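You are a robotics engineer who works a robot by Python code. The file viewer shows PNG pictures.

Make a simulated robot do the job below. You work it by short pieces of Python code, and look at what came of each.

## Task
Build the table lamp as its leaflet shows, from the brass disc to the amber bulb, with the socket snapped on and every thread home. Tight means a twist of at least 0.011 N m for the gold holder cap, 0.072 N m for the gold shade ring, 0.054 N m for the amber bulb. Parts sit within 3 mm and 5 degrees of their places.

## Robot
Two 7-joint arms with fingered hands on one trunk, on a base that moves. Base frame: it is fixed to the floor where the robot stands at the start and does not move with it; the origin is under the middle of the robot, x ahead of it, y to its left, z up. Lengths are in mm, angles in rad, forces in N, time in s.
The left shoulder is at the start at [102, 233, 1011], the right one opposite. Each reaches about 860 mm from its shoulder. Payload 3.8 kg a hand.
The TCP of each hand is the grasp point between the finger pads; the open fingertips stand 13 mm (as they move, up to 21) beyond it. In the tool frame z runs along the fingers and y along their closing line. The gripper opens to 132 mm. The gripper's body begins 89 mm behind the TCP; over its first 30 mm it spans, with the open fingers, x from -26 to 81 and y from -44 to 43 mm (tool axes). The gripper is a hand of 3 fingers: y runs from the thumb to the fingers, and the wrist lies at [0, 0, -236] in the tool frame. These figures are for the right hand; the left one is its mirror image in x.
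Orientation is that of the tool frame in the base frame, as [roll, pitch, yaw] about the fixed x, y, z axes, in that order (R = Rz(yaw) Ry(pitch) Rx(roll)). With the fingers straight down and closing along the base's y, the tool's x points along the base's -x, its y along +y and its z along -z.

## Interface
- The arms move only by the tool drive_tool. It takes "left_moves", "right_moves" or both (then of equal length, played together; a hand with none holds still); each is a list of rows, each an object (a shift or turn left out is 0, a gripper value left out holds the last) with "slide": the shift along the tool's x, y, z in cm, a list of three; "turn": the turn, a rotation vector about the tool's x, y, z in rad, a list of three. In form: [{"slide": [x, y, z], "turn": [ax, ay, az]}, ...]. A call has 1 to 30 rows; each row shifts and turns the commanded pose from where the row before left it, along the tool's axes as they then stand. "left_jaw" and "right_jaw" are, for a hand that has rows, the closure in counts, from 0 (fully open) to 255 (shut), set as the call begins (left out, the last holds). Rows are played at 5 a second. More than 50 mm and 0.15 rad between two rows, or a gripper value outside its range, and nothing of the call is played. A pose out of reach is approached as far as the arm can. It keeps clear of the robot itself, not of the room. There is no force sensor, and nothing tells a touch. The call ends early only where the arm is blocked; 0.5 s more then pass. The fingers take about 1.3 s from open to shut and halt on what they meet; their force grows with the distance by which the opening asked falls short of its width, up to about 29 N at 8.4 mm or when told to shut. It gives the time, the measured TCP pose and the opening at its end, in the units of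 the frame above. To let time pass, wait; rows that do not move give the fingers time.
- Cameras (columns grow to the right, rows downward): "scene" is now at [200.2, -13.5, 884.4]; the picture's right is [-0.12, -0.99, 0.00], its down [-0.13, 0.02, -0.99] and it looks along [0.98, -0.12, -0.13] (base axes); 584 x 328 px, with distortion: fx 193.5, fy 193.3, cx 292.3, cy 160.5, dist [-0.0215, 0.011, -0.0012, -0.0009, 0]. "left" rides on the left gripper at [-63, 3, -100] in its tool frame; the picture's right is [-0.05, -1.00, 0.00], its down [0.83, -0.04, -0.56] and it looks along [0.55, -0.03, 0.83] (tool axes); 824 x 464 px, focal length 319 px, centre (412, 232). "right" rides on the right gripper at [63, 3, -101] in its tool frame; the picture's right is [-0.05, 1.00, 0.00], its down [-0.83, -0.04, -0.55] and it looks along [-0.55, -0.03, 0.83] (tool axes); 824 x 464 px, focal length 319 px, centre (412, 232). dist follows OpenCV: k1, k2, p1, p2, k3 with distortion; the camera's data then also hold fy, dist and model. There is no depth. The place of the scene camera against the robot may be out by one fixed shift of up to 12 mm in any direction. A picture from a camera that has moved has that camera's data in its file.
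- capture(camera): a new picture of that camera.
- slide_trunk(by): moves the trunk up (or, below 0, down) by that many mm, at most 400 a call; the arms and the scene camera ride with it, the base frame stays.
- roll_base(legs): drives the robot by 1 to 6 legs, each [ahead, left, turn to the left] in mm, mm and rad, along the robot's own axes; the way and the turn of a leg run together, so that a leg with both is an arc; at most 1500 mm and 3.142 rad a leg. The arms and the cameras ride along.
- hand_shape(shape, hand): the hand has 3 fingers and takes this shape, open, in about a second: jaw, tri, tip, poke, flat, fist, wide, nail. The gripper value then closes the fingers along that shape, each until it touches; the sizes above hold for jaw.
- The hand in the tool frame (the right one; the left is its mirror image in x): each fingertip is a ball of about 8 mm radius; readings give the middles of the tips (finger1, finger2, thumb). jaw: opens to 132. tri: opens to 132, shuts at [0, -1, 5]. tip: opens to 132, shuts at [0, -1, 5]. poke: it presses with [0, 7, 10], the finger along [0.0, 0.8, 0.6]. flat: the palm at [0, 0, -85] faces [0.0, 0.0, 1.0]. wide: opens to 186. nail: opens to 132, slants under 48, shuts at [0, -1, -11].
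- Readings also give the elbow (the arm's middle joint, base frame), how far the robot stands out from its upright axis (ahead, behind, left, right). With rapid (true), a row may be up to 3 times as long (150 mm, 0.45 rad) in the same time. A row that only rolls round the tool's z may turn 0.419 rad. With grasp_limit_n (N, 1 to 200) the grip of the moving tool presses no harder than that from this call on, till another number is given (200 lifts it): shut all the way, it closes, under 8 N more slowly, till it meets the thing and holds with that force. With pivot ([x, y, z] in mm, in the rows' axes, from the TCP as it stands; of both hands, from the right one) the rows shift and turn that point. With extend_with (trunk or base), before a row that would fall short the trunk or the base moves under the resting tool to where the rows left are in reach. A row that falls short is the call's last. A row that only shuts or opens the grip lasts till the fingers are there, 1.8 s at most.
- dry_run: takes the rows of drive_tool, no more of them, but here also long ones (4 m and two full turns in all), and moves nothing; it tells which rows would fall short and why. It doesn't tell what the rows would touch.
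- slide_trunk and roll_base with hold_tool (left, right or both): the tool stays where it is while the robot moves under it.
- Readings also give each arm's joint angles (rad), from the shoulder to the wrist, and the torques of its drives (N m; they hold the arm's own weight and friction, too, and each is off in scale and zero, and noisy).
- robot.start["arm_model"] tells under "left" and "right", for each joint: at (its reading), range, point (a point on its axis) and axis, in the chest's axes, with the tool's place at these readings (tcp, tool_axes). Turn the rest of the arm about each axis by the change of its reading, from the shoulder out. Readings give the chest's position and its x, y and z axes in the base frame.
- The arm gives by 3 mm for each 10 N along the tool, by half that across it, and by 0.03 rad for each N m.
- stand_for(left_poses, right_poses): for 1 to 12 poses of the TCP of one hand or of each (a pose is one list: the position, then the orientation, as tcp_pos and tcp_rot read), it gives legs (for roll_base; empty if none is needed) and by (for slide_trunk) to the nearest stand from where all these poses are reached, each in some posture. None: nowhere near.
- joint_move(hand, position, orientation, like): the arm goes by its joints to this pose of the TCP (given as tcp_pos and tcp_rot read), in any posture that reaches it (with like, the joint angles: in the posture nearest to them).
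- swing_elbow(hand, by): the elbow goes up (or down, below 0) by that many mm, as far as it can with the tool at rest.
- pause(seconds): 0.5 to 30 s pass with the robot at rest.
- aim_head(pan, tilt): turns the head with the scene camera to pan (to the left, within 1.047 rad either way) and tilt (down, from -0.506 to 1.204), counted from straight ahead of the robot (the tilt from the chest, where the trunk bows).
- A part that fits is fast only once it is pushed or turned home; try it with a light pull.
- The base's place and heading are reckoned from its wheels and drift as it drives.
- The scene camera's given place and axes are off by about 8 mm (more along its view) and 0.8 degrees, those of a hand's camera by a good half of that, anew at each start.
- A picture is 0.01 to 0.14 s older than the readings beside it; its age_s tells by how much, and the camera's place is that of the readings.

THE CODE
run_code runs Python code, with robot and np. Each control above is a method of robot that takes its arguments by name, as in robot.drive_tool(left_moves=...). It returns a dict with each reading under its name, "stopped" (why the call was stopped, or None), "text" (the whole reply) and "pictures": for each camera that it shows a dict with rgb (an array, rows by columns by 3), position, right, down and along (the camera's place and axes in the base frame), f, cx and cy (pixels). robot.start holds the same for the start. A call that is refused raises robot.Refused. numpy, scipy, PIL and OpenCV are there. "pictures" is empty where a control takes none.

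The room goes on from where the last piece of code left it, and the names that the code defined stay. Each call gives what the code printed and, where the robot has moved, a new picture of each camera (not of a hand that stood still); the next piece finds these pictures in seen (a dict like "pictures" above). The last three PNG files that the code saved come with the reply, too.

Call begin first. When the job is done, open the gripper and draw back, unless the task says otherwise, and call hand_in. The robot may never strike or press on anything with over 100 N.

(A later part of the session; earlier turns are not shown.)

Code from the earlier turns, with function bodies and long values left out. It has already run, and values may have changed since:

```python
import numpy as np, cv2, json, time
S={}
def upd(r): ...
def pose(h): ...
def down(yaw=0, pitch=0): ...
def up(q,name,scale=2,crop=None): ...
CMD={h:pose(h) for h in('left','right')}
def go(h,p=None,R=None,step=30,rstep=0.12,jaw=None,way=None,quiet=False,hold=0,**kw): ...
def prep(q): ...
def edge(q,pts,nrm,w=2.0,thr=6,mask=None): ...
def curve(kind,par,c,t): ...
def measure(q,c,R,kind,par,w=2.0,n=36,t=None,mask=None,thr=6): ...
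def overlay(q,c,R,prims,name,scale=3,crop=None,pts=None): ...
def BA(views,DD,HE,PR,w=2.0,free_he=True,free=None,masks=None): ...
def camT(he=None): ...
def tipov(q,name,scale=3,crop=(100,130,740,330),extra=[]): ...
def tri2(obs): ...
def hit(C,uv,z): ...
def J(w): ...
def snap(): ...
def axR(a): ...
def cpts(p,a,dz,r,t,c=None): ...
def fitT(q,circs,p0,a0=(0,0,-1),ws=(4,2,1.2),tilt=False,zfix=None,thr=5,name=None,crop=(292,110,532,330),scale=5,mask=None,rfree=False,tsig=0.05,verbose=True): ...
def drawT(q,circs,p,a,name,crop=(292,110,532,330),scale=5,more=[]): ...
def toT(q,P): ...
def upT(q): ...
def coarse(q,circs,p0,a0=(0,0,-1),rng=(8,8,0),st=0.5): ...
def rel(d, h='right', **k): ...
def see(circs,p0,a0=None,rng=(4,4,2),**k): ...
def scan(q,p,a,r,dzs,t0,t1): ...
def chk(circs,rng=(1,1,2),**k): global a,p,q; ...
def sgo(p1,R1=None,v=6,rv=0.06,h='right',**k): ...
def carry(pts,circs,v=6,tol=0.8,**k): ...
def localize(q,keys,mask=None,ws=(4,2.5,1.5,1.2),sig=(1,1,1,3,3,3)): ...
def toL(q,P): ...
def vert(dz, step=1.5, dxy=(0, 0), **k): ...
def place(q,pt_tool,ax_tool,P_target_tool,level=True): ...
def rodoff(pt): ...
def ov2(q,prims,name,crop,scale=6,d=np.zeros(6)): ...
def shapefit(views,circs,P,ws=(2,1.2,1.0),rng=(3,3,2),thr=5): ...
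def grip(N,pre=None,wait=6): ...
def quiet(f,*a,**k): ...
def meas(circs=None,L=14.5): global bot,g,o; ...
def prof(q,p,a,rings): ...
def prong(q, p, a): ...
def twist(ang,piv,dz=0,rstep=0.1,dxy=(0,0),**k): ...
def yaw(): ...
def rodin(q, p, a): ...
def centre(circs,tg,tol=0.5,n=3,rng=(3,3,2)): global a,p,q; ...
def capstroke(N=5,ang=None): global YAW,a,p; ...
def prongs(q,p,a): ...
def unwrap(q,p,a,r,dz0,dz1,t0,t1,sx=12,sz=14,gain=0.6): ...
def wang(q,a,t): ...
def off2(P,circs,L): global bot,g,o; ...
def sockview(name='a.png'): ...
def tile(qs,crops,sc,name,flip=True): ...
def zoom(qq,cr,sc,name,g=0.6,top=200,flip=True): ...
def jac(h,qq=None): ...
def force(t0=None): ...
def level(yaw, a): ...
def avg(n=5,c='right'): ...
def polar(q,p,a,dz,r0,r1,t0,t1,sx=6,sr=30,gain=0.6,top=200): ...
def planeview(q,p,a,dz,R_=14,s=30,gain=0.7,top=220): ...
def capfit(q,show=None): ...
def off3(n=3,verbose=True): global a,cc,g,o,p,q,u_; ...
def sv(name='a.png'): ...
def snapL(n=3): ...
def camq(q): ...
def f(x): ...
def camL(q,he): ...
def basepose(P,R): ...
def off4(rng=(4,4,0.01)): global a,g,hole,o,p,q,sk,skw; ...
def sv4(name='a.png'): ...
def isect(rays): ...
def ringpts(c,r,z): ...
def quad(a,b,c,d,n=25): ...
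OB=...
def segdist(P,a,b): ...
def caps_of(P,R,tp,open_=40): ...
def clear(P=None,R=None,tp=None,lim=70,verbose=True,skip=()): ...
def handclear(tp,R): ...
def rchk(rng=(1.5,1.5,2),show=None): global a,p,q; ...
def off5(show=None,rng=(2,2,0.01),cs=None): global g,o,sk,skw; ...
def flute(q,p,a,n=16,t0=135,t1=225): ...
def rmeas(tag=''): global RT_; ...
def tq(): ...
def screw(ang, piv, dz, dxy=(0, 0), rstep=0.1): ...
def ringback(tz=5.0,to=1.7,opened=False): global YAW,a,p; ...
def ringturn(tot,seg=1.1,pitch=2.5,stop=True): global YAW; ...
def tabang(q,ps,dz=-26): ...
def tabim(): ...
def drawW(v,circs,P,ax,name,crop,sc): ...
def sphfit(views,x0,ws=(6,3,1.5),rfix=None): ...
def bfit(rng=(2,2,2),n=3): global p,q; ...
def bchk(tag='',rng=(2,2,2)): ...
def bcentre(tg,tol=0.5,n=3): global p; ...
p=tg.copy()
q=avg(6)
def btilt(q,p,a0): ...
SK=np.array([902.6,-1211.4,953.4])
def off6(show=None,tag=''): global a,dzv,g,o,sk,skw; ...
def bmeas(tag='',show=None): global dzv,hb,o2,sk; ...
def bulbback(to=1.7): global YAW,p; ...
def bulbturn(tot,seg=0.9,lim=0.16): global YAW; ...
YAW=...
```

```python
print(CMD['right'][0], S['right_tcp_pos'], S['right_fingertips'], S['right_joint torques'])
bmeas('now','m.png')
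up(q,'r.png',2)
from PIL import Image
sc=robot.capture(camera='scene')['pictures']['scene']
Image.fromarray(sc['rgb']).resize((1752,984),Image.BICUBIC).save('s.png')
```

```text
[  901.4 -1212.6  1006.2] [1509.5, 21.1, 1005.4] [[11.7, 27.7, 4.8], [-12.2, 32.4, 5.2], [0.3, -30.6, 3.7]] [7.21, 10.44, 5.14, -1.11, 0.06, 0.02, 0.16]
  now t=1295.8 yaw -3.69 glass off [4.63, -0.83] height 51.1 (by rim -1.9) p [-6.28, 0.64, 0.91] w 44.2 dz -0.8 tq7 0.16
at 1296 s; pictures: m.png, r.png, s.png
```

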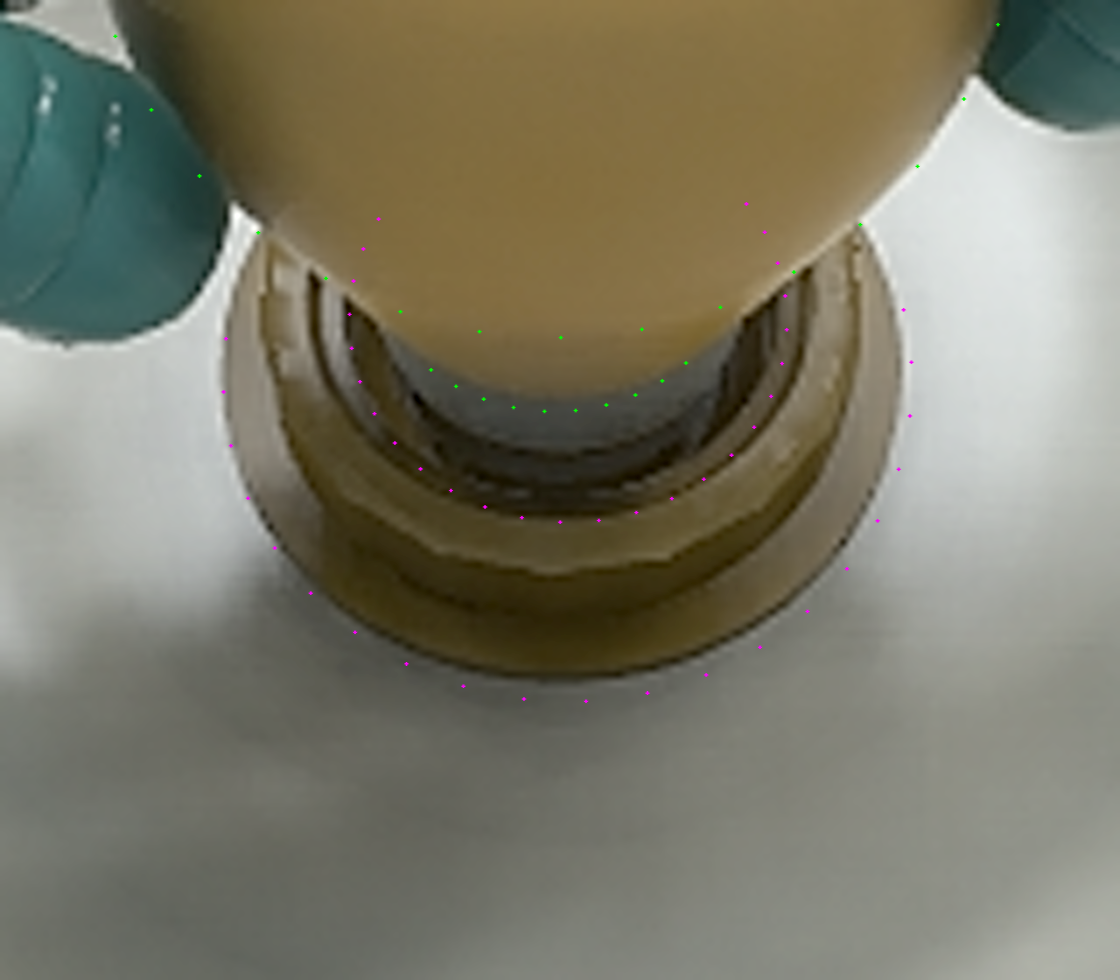

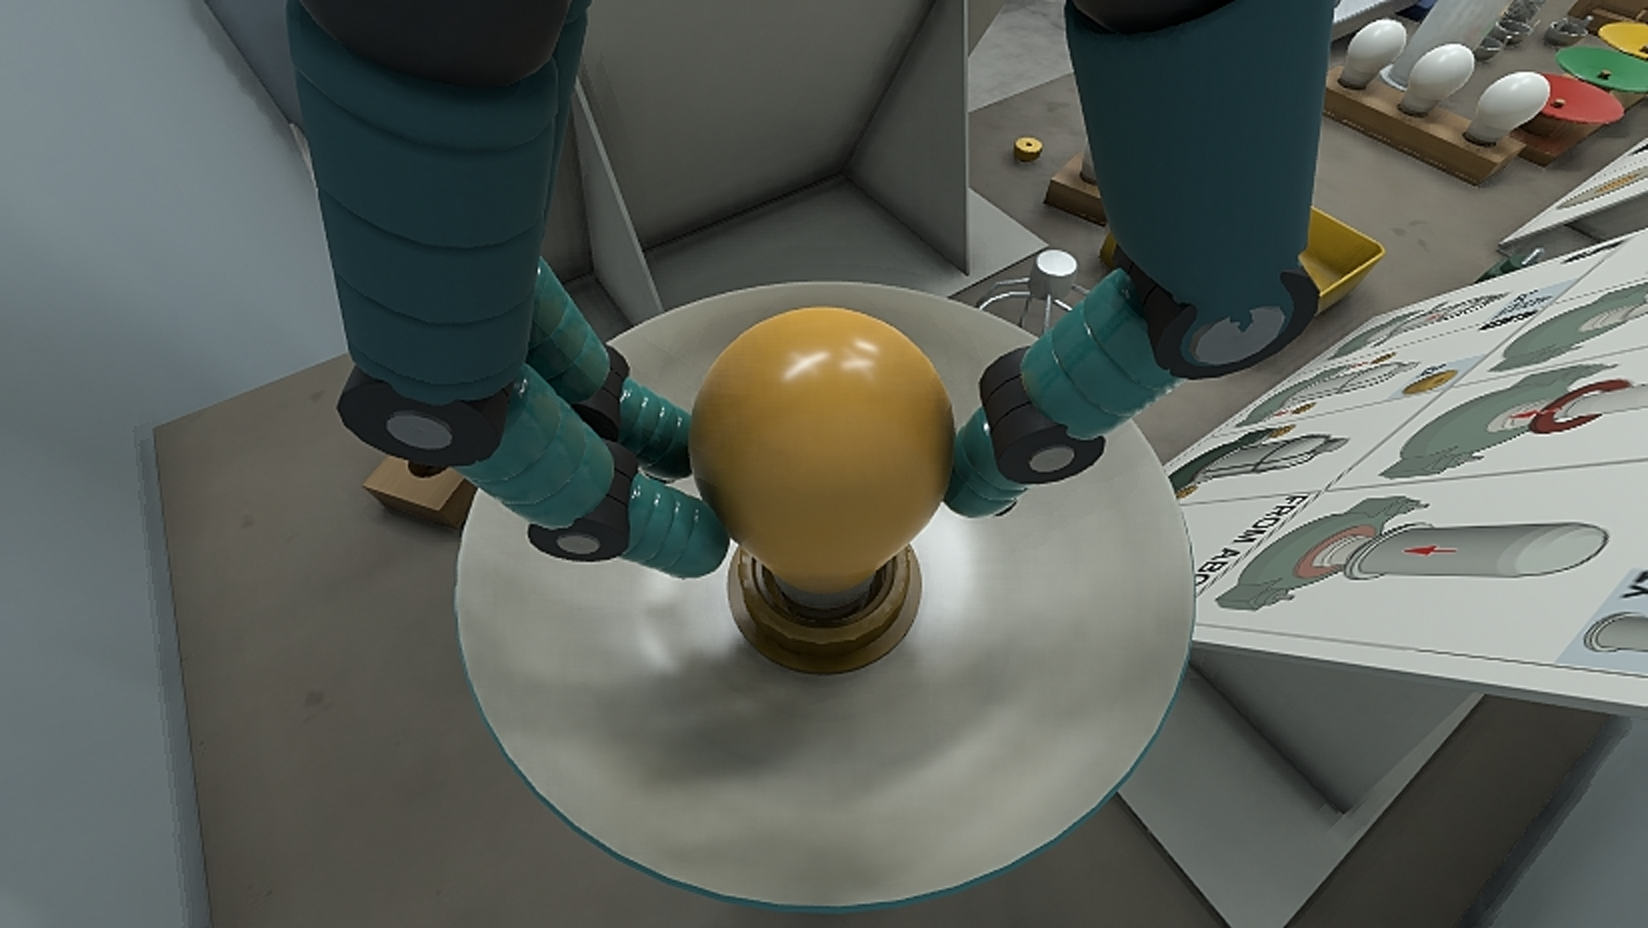

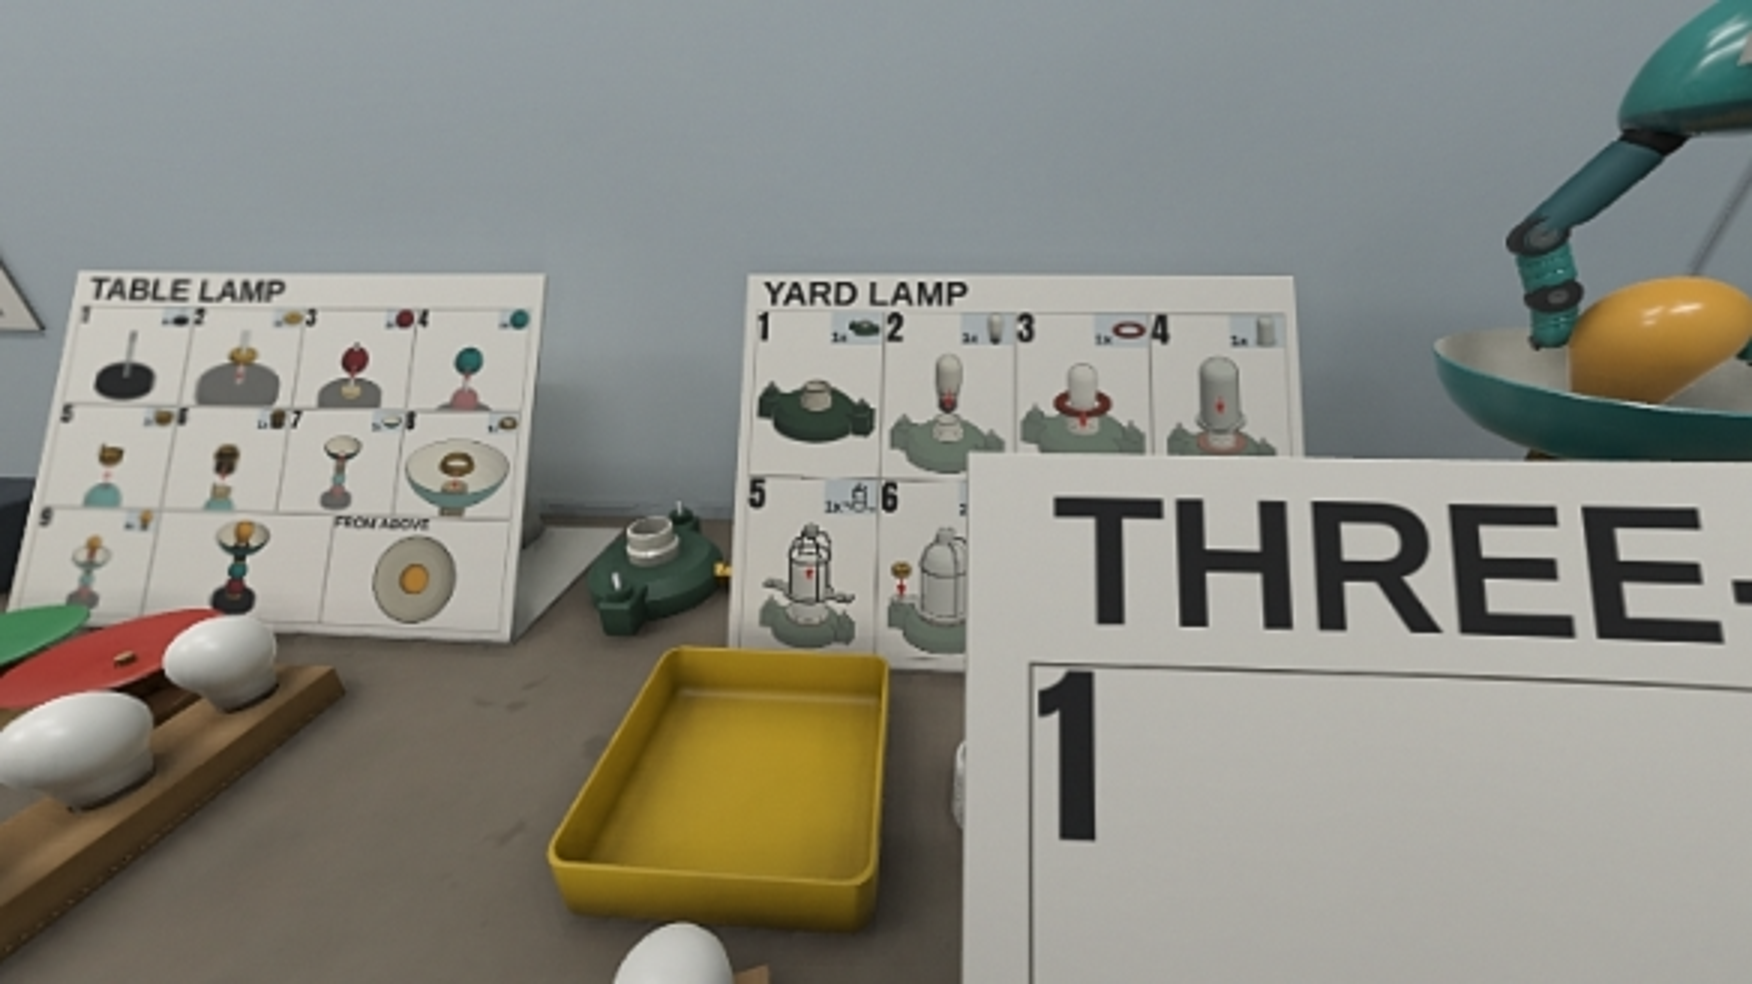

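```python
go('right',jaw=255,grasp_limit_n=2,quiet=True,hold=2)
bmeas('2N')
go('right',jaw=J(52),grasp_limit_n=2,quiet=True,hold=2)
bfit((4,3,3)); bmeas('52')
go('right',jaw=J(68),grasp_limit_n=200,quiet=True,hold=2)
bfit((5,3,3)); bmeas('open','m.png')
print('bulb in world',pose('right')[0]+pose('right')[1]@p, 'sk',pose('right')[0]+pose('right')[1]@sk)
up(q,'r.png',2)
```

```text
2N t=1296.4 yaw -3.69 glass off [5.91, -0.74] height 50.7 (by rim 52.7) p [-6.87, 0.56, 1.52] w 44.2 dz -0.6 tq7 0.14
Traceback (most recent call last):
  File "code195", line 4, in <module>
    bfit((4,3,3)); bmeas('52')
    ~~~~^^^^^^^^^
  File "code183", line 10, in bfit
    m=measure(q,c,R,'s',x,w=w,t=t[keep],mask=Z0,thr=5); tt,e,nr=m
                                                        ^^^^^^^
TypeError: cannot unpack non-iterable NoneType object
at 1298 s; pictures: scene, right
```

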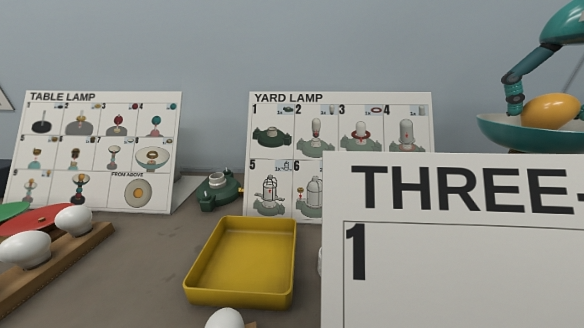

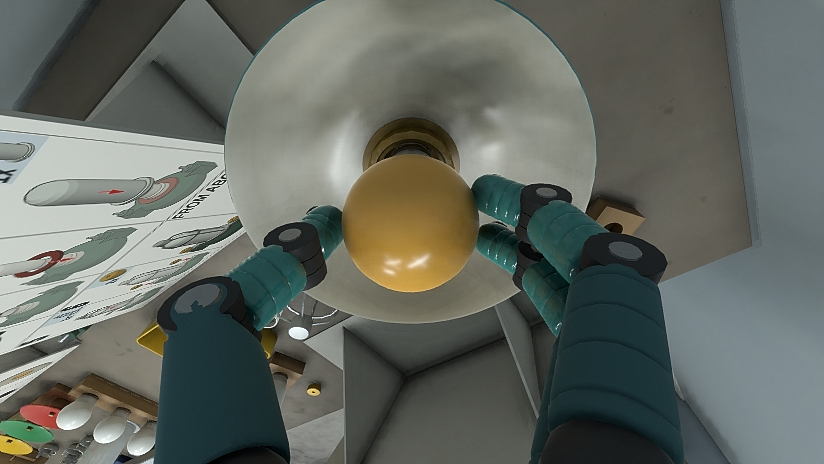

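```python
go('right',jaw=J(68),grasp_limit_n=200,quiet=True,hold=2)
p=np.array([-1.0,1.0,2.5]); bfit((4,3,3)); bmeas('open','m.png')
print('bulb in world',pose('right')[0]+pose('right')[1]@p, 'sk',pose('right')[0]+pose('right')[1]@sk, SK)
up(q,'r.png',2)
```

```text
open t=1298.8 yaw -3.69 glass off [-0.48, -0.34] height 49.4 (by rim 50.8) p [1.86, 0.21, 2.78] w 67.6 dz -0.6 tq7 0.07
bulb in world [  902.6 -1212.1  1002.8] sk [  902.4 -1211.5   953.4] [  901.9 -1211.3   953.4]
at 1299 s; pictures: scene, right, m.png, r.png
```

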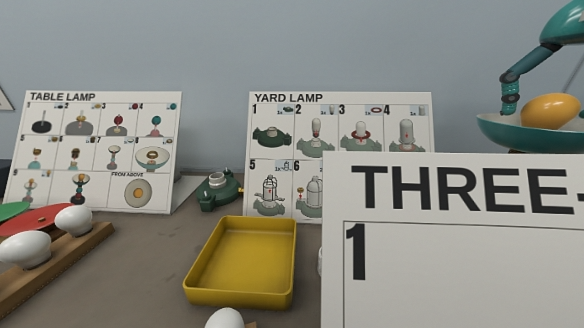

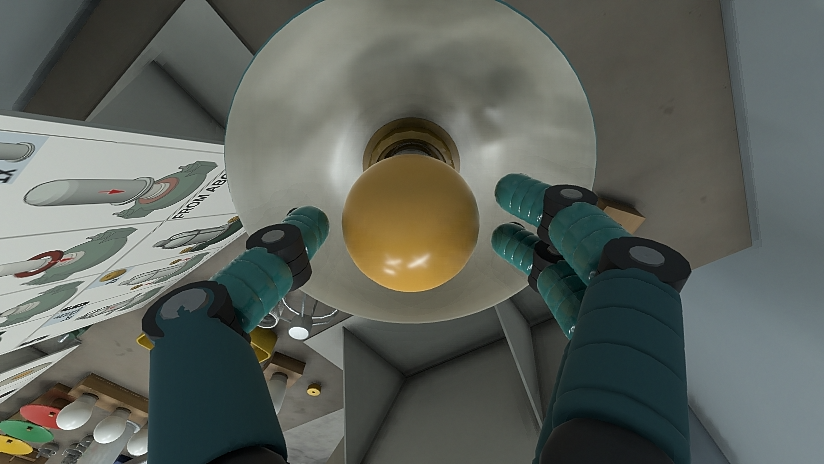

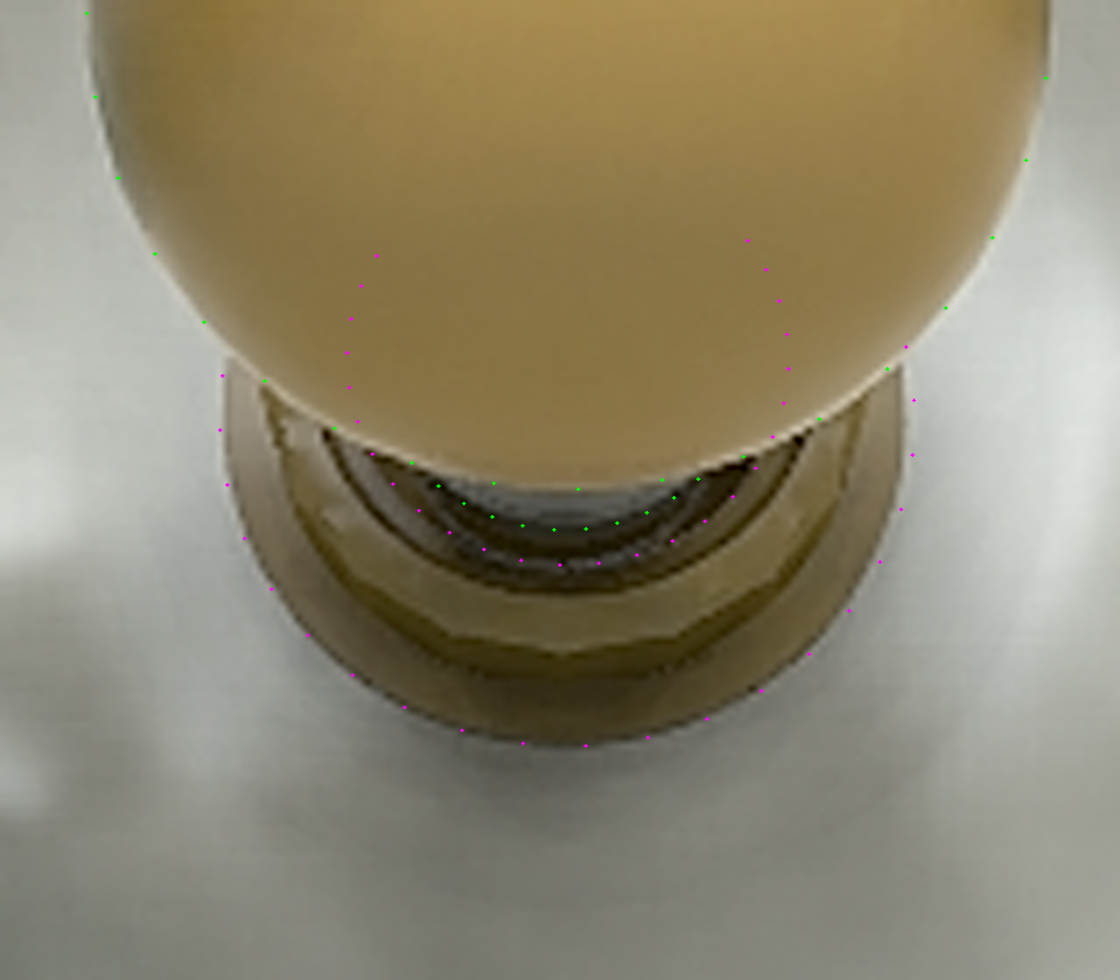

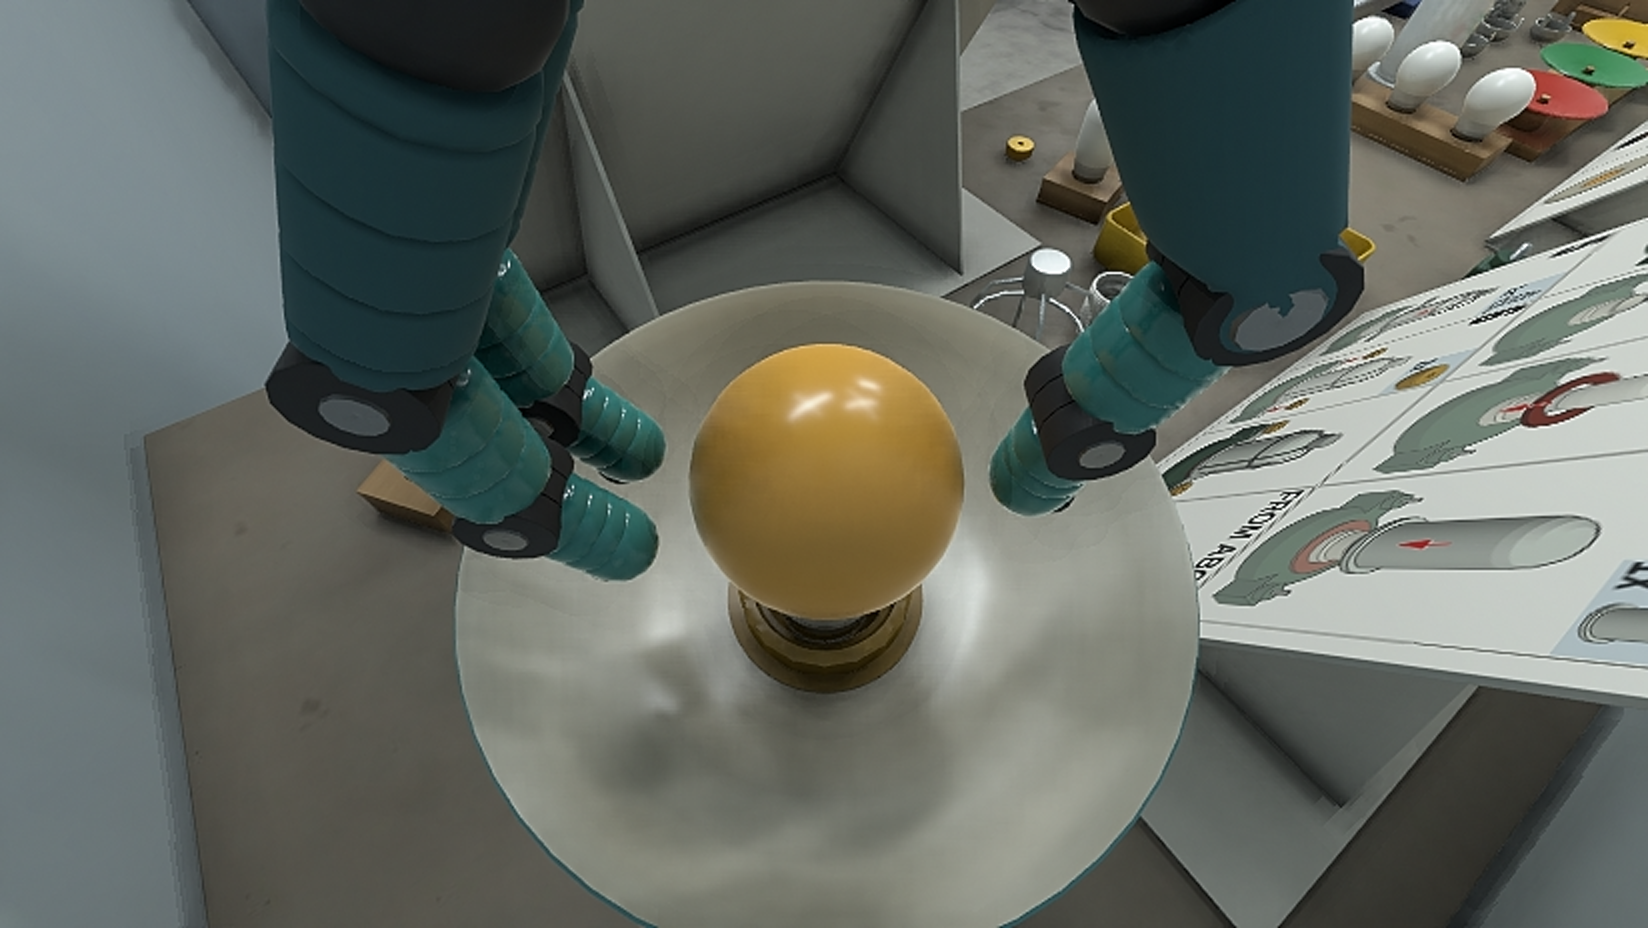

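```python
bulbback(to=-2.0)
bmeas('back','m.png')
print(S['right_joint angles'],S['right_joint torques'])
```

```text
  open t=1299.5 yaw -3.69 glass off [-0.5, -0.26] height 49.4 (by rim 50.8) p [1.87, 0.22, 2.75] w 67.6 dz -0.6 tq7 0.06
  centred [0.23, 1.52, 2.93]
  back t=1303.6 yaw -2.00 glass off [-0.63, -0.13] height 49.8 (by rim 50.0) p [0.22, 1.53, 2.96] w 67.6 dz 0.4 tq7 0.1
[1.11, 1.826, -0.942, 1.649, 1.831, -1.497, 0.963] [7.25, 10.19, 5.04, -1.22, -0.02, 0.08, 0.1]
at 1304 s; pictures: scene, right, m.png
```

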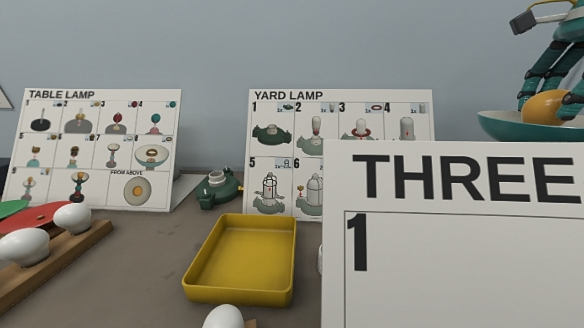

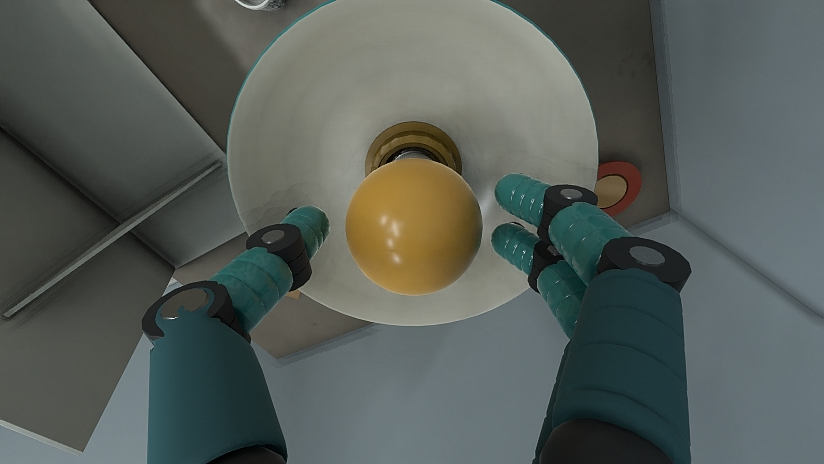

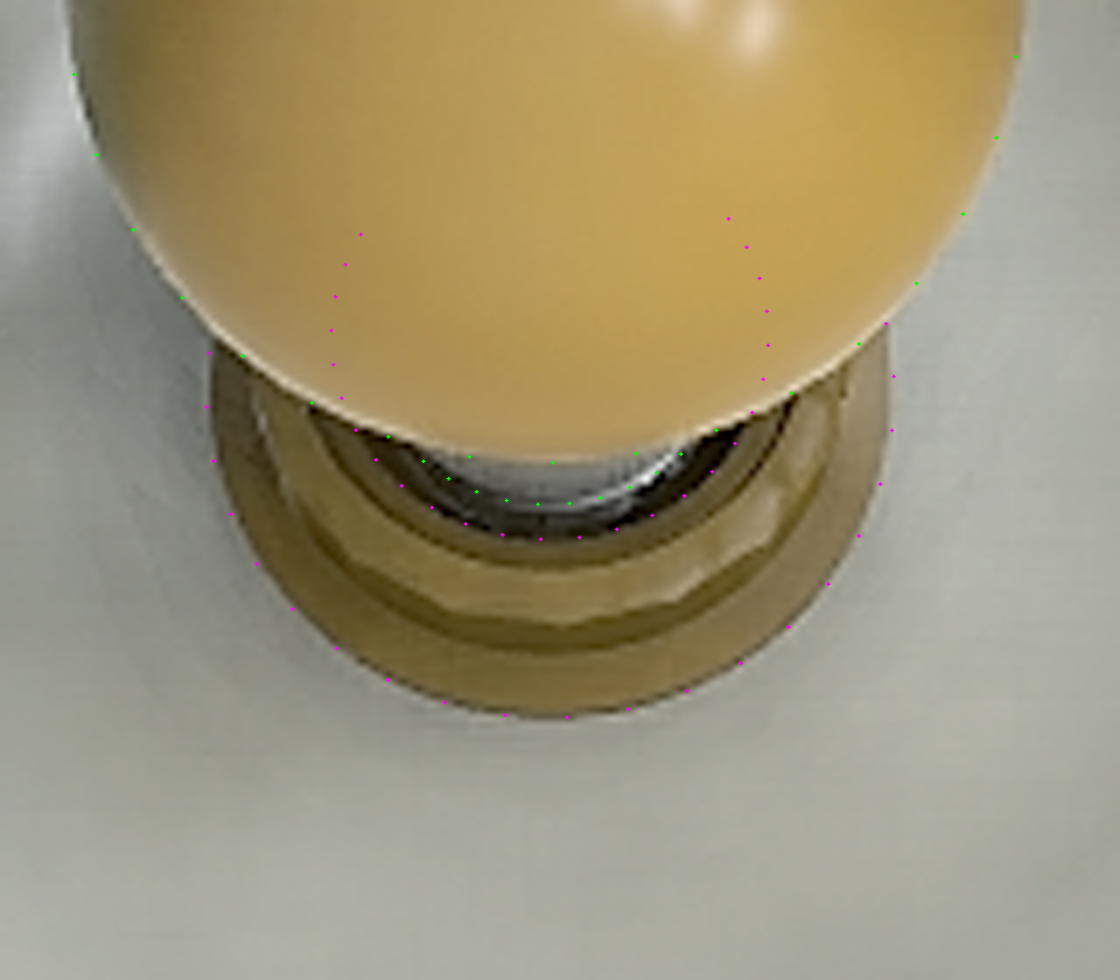

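```python
def t7(n=4):
    v=[]
    for i in range(n):
        upd(robot.pause(seconds=0.5)); v.append(S['right_joint torques'][6])
    return np.round(v,3).tolist()
def myaw():
    R=pose('right')[1]; Rc=CMD['right'][1]; M=R@Rc.T; return np.arctan2(M[1,0],M[0,0])
for i in range(3):
    screw(-0.04,[p[0],p[1],0],0); YAW-=0.04; print('free',round(YAW,2),t7(3),'lag %.4f'%myaw())
bcentre(np.array([0.0,1.3,3.2]),tol=0.5)
grip(6,pre=58); bmeas('grip'); print(t7(3),'lag %.4f'%myaw())
p_start=p.copy()
for i in range(4):
    screw(-0.035,[p[0],p[1],0],0); YAW-=0.035; v=t7(3); bmeas(); print('   ',v,'lag %.4f'%myaw())
    if np.mean(v)>0.215 or np.linalg.norm(o2)>2 or abs(p[0]-p_start[0])>1.8: break
```

```text
free -2.04 [0.05, 0.07, 0.07] lag 0.0024
free -2.08 [0.05, 0.06, 0.06] lag 0.0044
free -2.12 [0.05, 0.06, 0.06] lag 0.0014
  centred [-0.37, 2.3, 3.79]
  grip 45.7 [[12.3, 31.4, 4.5], [-11.5, 32.1, 5.2], [-0.2, -31.3, 4.1]]
  grip t=1314.2 yaw -2.12 glass off [-0.86, -0.11] height 50.3 (by rim 50.1) p [-0.45, 1.51, 3.31] w 45.7 dz 0.3 tq7 0.05
[0.06, 0.05, 0.04] lag 0.0014
   t=1317.7 yaw -2.16 glass off [-1.1, 0.12] height 51.4 (by rim 50.3) p [-0.48, 1.33, 2.48] w 45.7 dz 0.6 tq7 0.12
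    [0.13, 0.13, 0.12] lag 0.0024
   t=1319.6 yaw -2.19 glass off [-1.03, -0.07] height 51.4 (by rim 50.4) p [-0.46, 1.34, 2.42] w 45.6 dz 0.5 tq7 0.17
    [0.16, 0.16, 0.17] lag 0.0064
   t=1321.6 yaw -2.23 glass off [-1.15, 0.03] height 51.4 (by rim 50.6) p [-0.48, 1.31, 2.18] w 45.8 dz 0.3 tq7 0.18
    [0.18, 0.19, 0.18] lag 0.0074
   t=1324.0 yaw -2.26 glass off [-1.27, -0.15] height 51.2 (by rim 50.7) p [-0.91, 0.94, 2.57] w 45.5 dz 0.5 tq7 0.18
    [0.18, 0.18, 0.18] lag 0.0054
at 1324 s; pictures: scene, right
```

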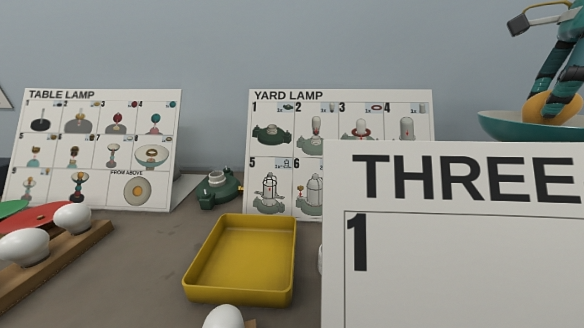

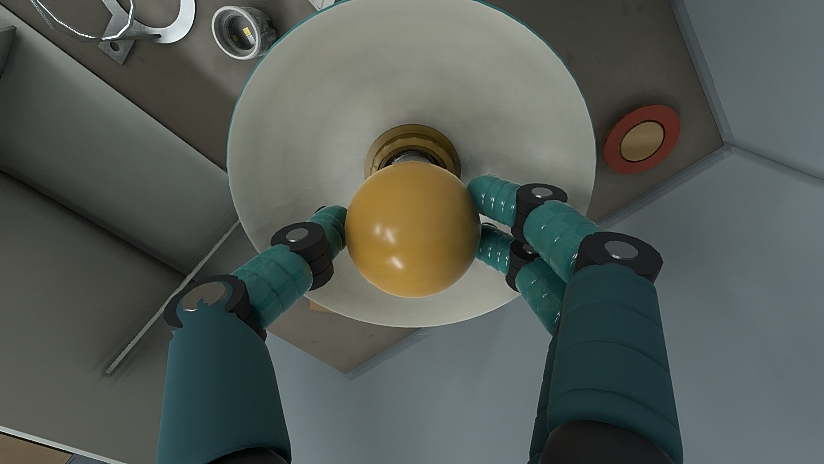

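```python
q_before=q
go('right',jaw=J(68),grasp_limit_n=200,quiet=True,hold=3)
bfit((3,3,3)); bmeas('open','m.png'); print(t7(2))
go('right',jaw=J(80),quiet=True,hold=1)
vert(30,step=8)
vert(60,step=15)
q=avg(3); up(q,'r.png',2)
```

```text
open t=1326.5 yaw -2.26 glass off [-0.96, 0.02] height 50.4 (by rim 50.7) p [-0.34, 0.07, 2.91] w 68.1 dz 0.0 tq7 0.07
[0.06, 0.06]
right t=1329.5 p [  904.6 -1210.9  1037.2] err [ 3.4 -0.1  0.5] rerr(mrad) [-0.2 -1.9 -0.6] w 79.0 q [1.154, 1.82, -0.897, 1.613, 1.836, -1.592, 1.213]
right t=1330.6 p [  902.7 -1210.5  1096.1] err [ 1.5  0.3 -0.6] rerr(mrad) [-0.2 -1.9 -0.6] w 79.0 q [1.255, 1.801, -0.819, 1.543, 1.827, -1.778, 1.211]
at 1331 s; pictures: scene, right, m.png, r.png
```

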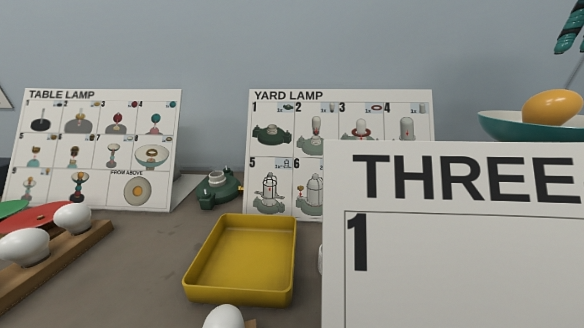

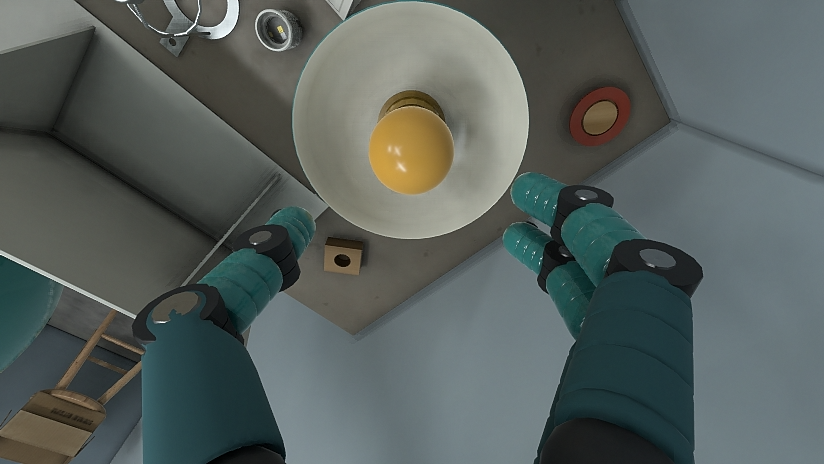

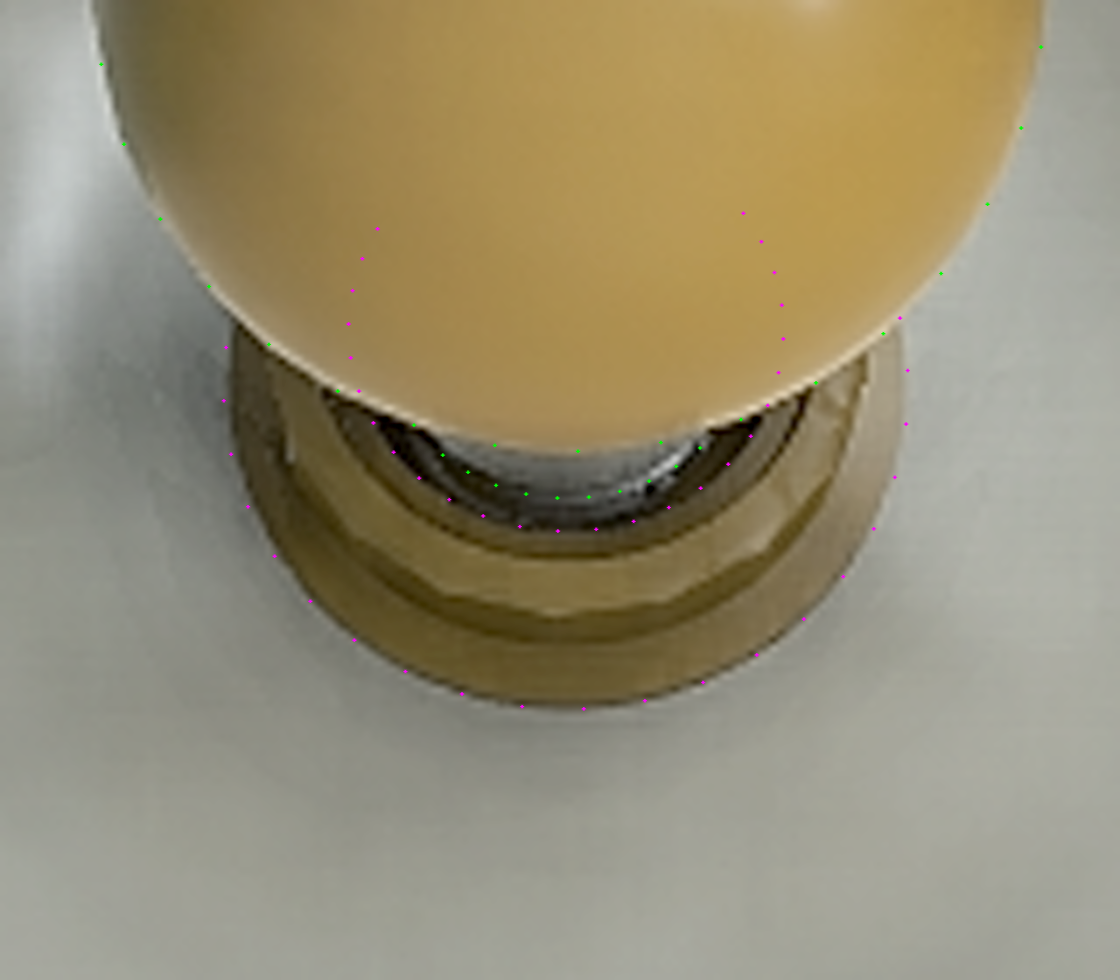

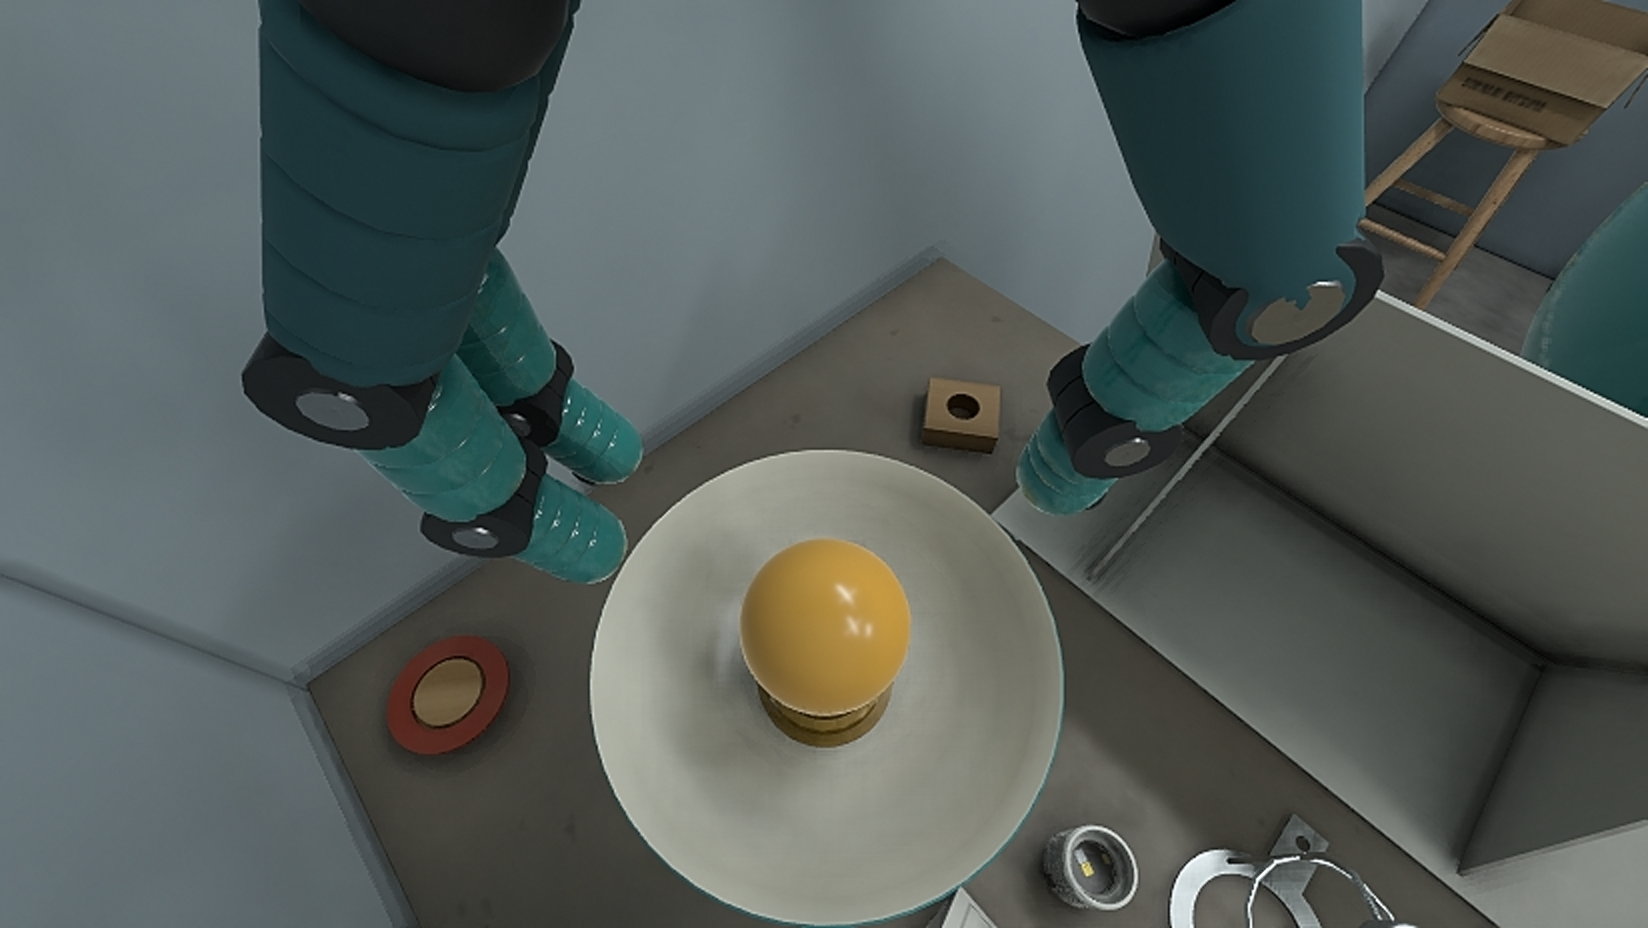

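```python
screw(0.73-YAW,[0,0,0],0,rstep=0.14); YAW=0.73
print(pose('right')[0],S['right_joint angles']); print(clear())
go('right',[760,-1340,1097],down(0.73),step=20)
print(clear())
q=avg(3); up(q,'r.png',2)
```

```text
[  903.2 -1210.3  1098.3] [1.21, 1.798, -0.745, 1.532, 1.822, -1.803, -1.784]
   E [  639.1 -1329.9  1259.4] W [  903.4 -1212.3  1334.8] 
93.07253202270886
right t=1338.1 p [  759.6 -1338.3  1098. ] err [-0.4  1.7  1. ] rerr(mrad) [ 0.5  1.8 -0.4] w 79.0 q [1.114, 2.424, -1.148, 1.806, 2.143, -1.449, -2.199]
   E [  461.4 -1344.5  1356.7] W [  759.6 -1339.2  1336.2] 
77.92627412067668
at 1338 s; pictures: scene, right, r.png
```

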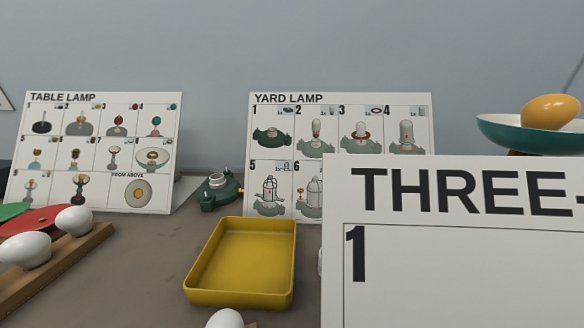

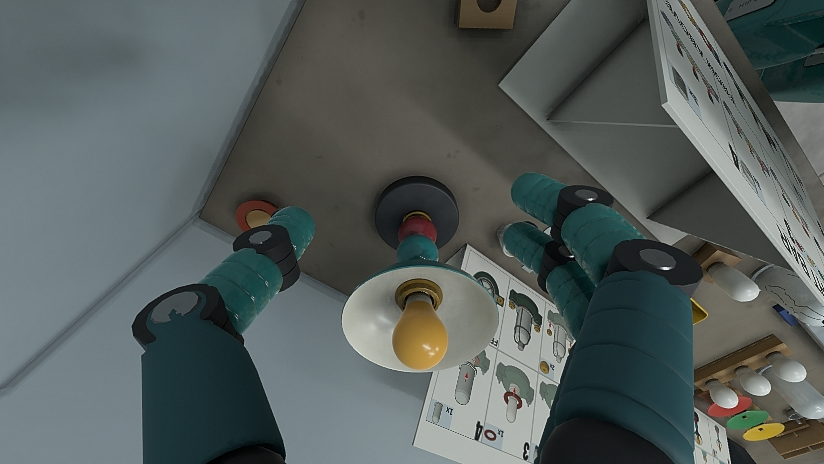

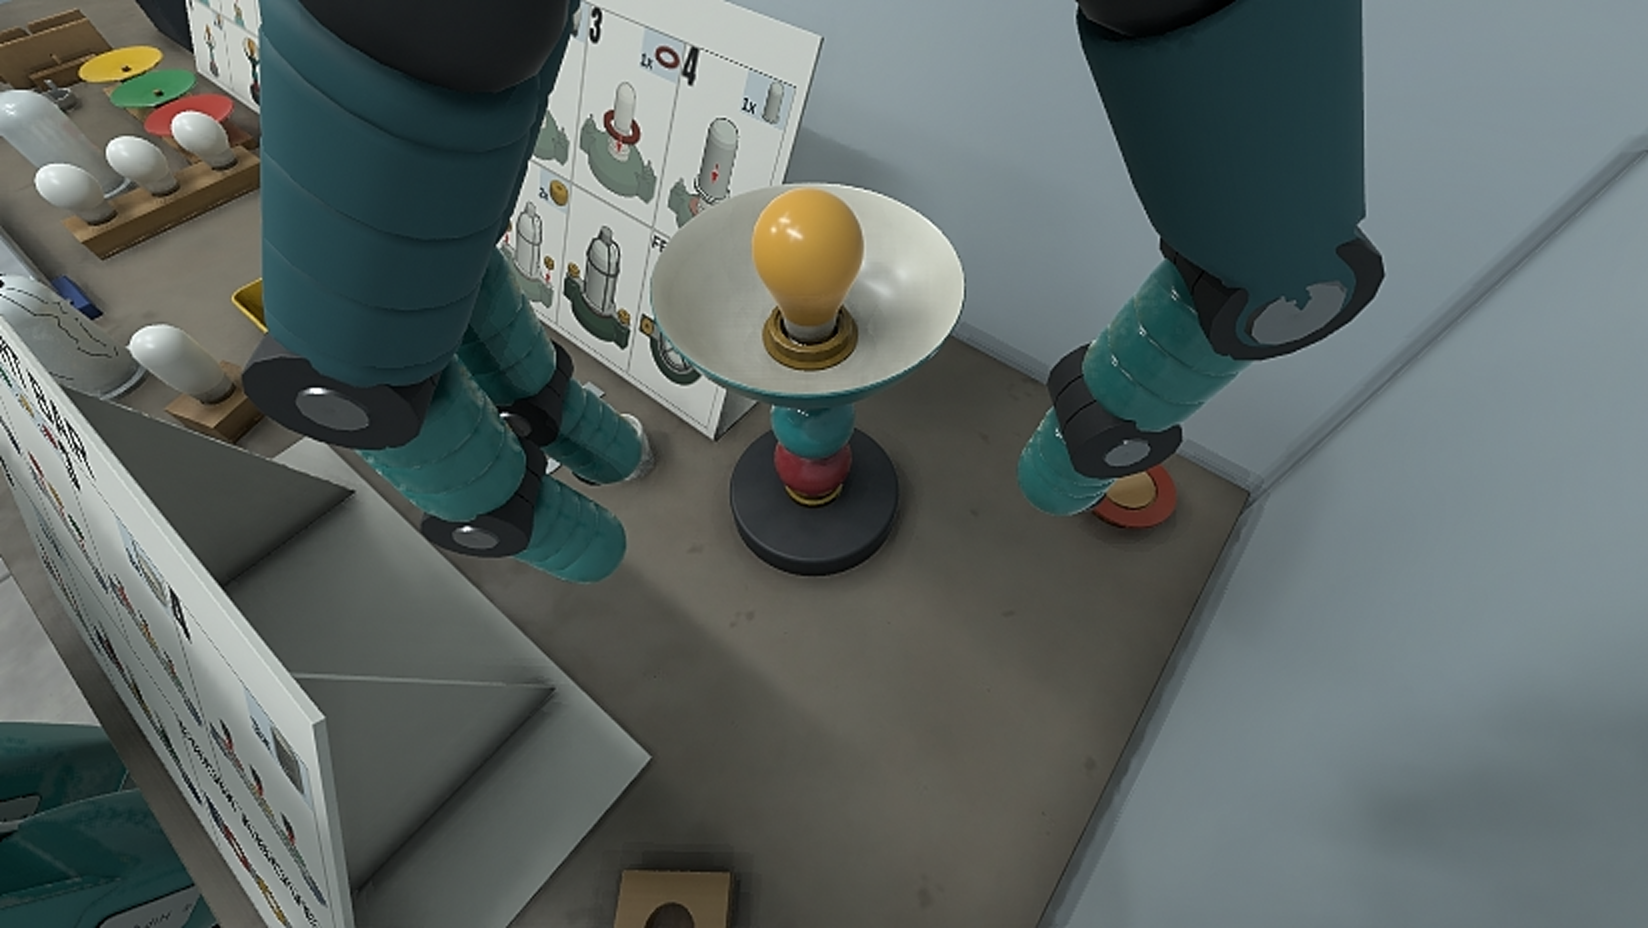

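```python
print(list(OB.keys()))
q_hi=q
for z in (1040,990,940,900):
    go('right',[760,-1340,z],step=15,quiet=True); c=clear()
    if c<35: print('stop',z); break
print(pose('right')[0])
q=avg(4); up(q,'r.png',2); up(q,'z.png',5,(312,0,512,260))
```

```text
['shade', 'stem', '3light', 'yard', 'bulb', 'gasket']
   E [  470.  -1348.1  1350.9] W [  759.9 -1339.5  1278.7] 
   E [  484.4 -1351.1  1344.2] W [  760.2 -1339.8  1229.1] f1/3light 66
   E [  506.6 -1354.9  1332.6] W [  762.  -1340.   1178.1] 
   E [  525.3 -1357.1  1321.1] W [  760.9 -1340.3  1137.8] f1/bulb 61
[  760.2 -1339.8   900. ]
at 1343 s; pictures: scene, right, r.png, z.png
```

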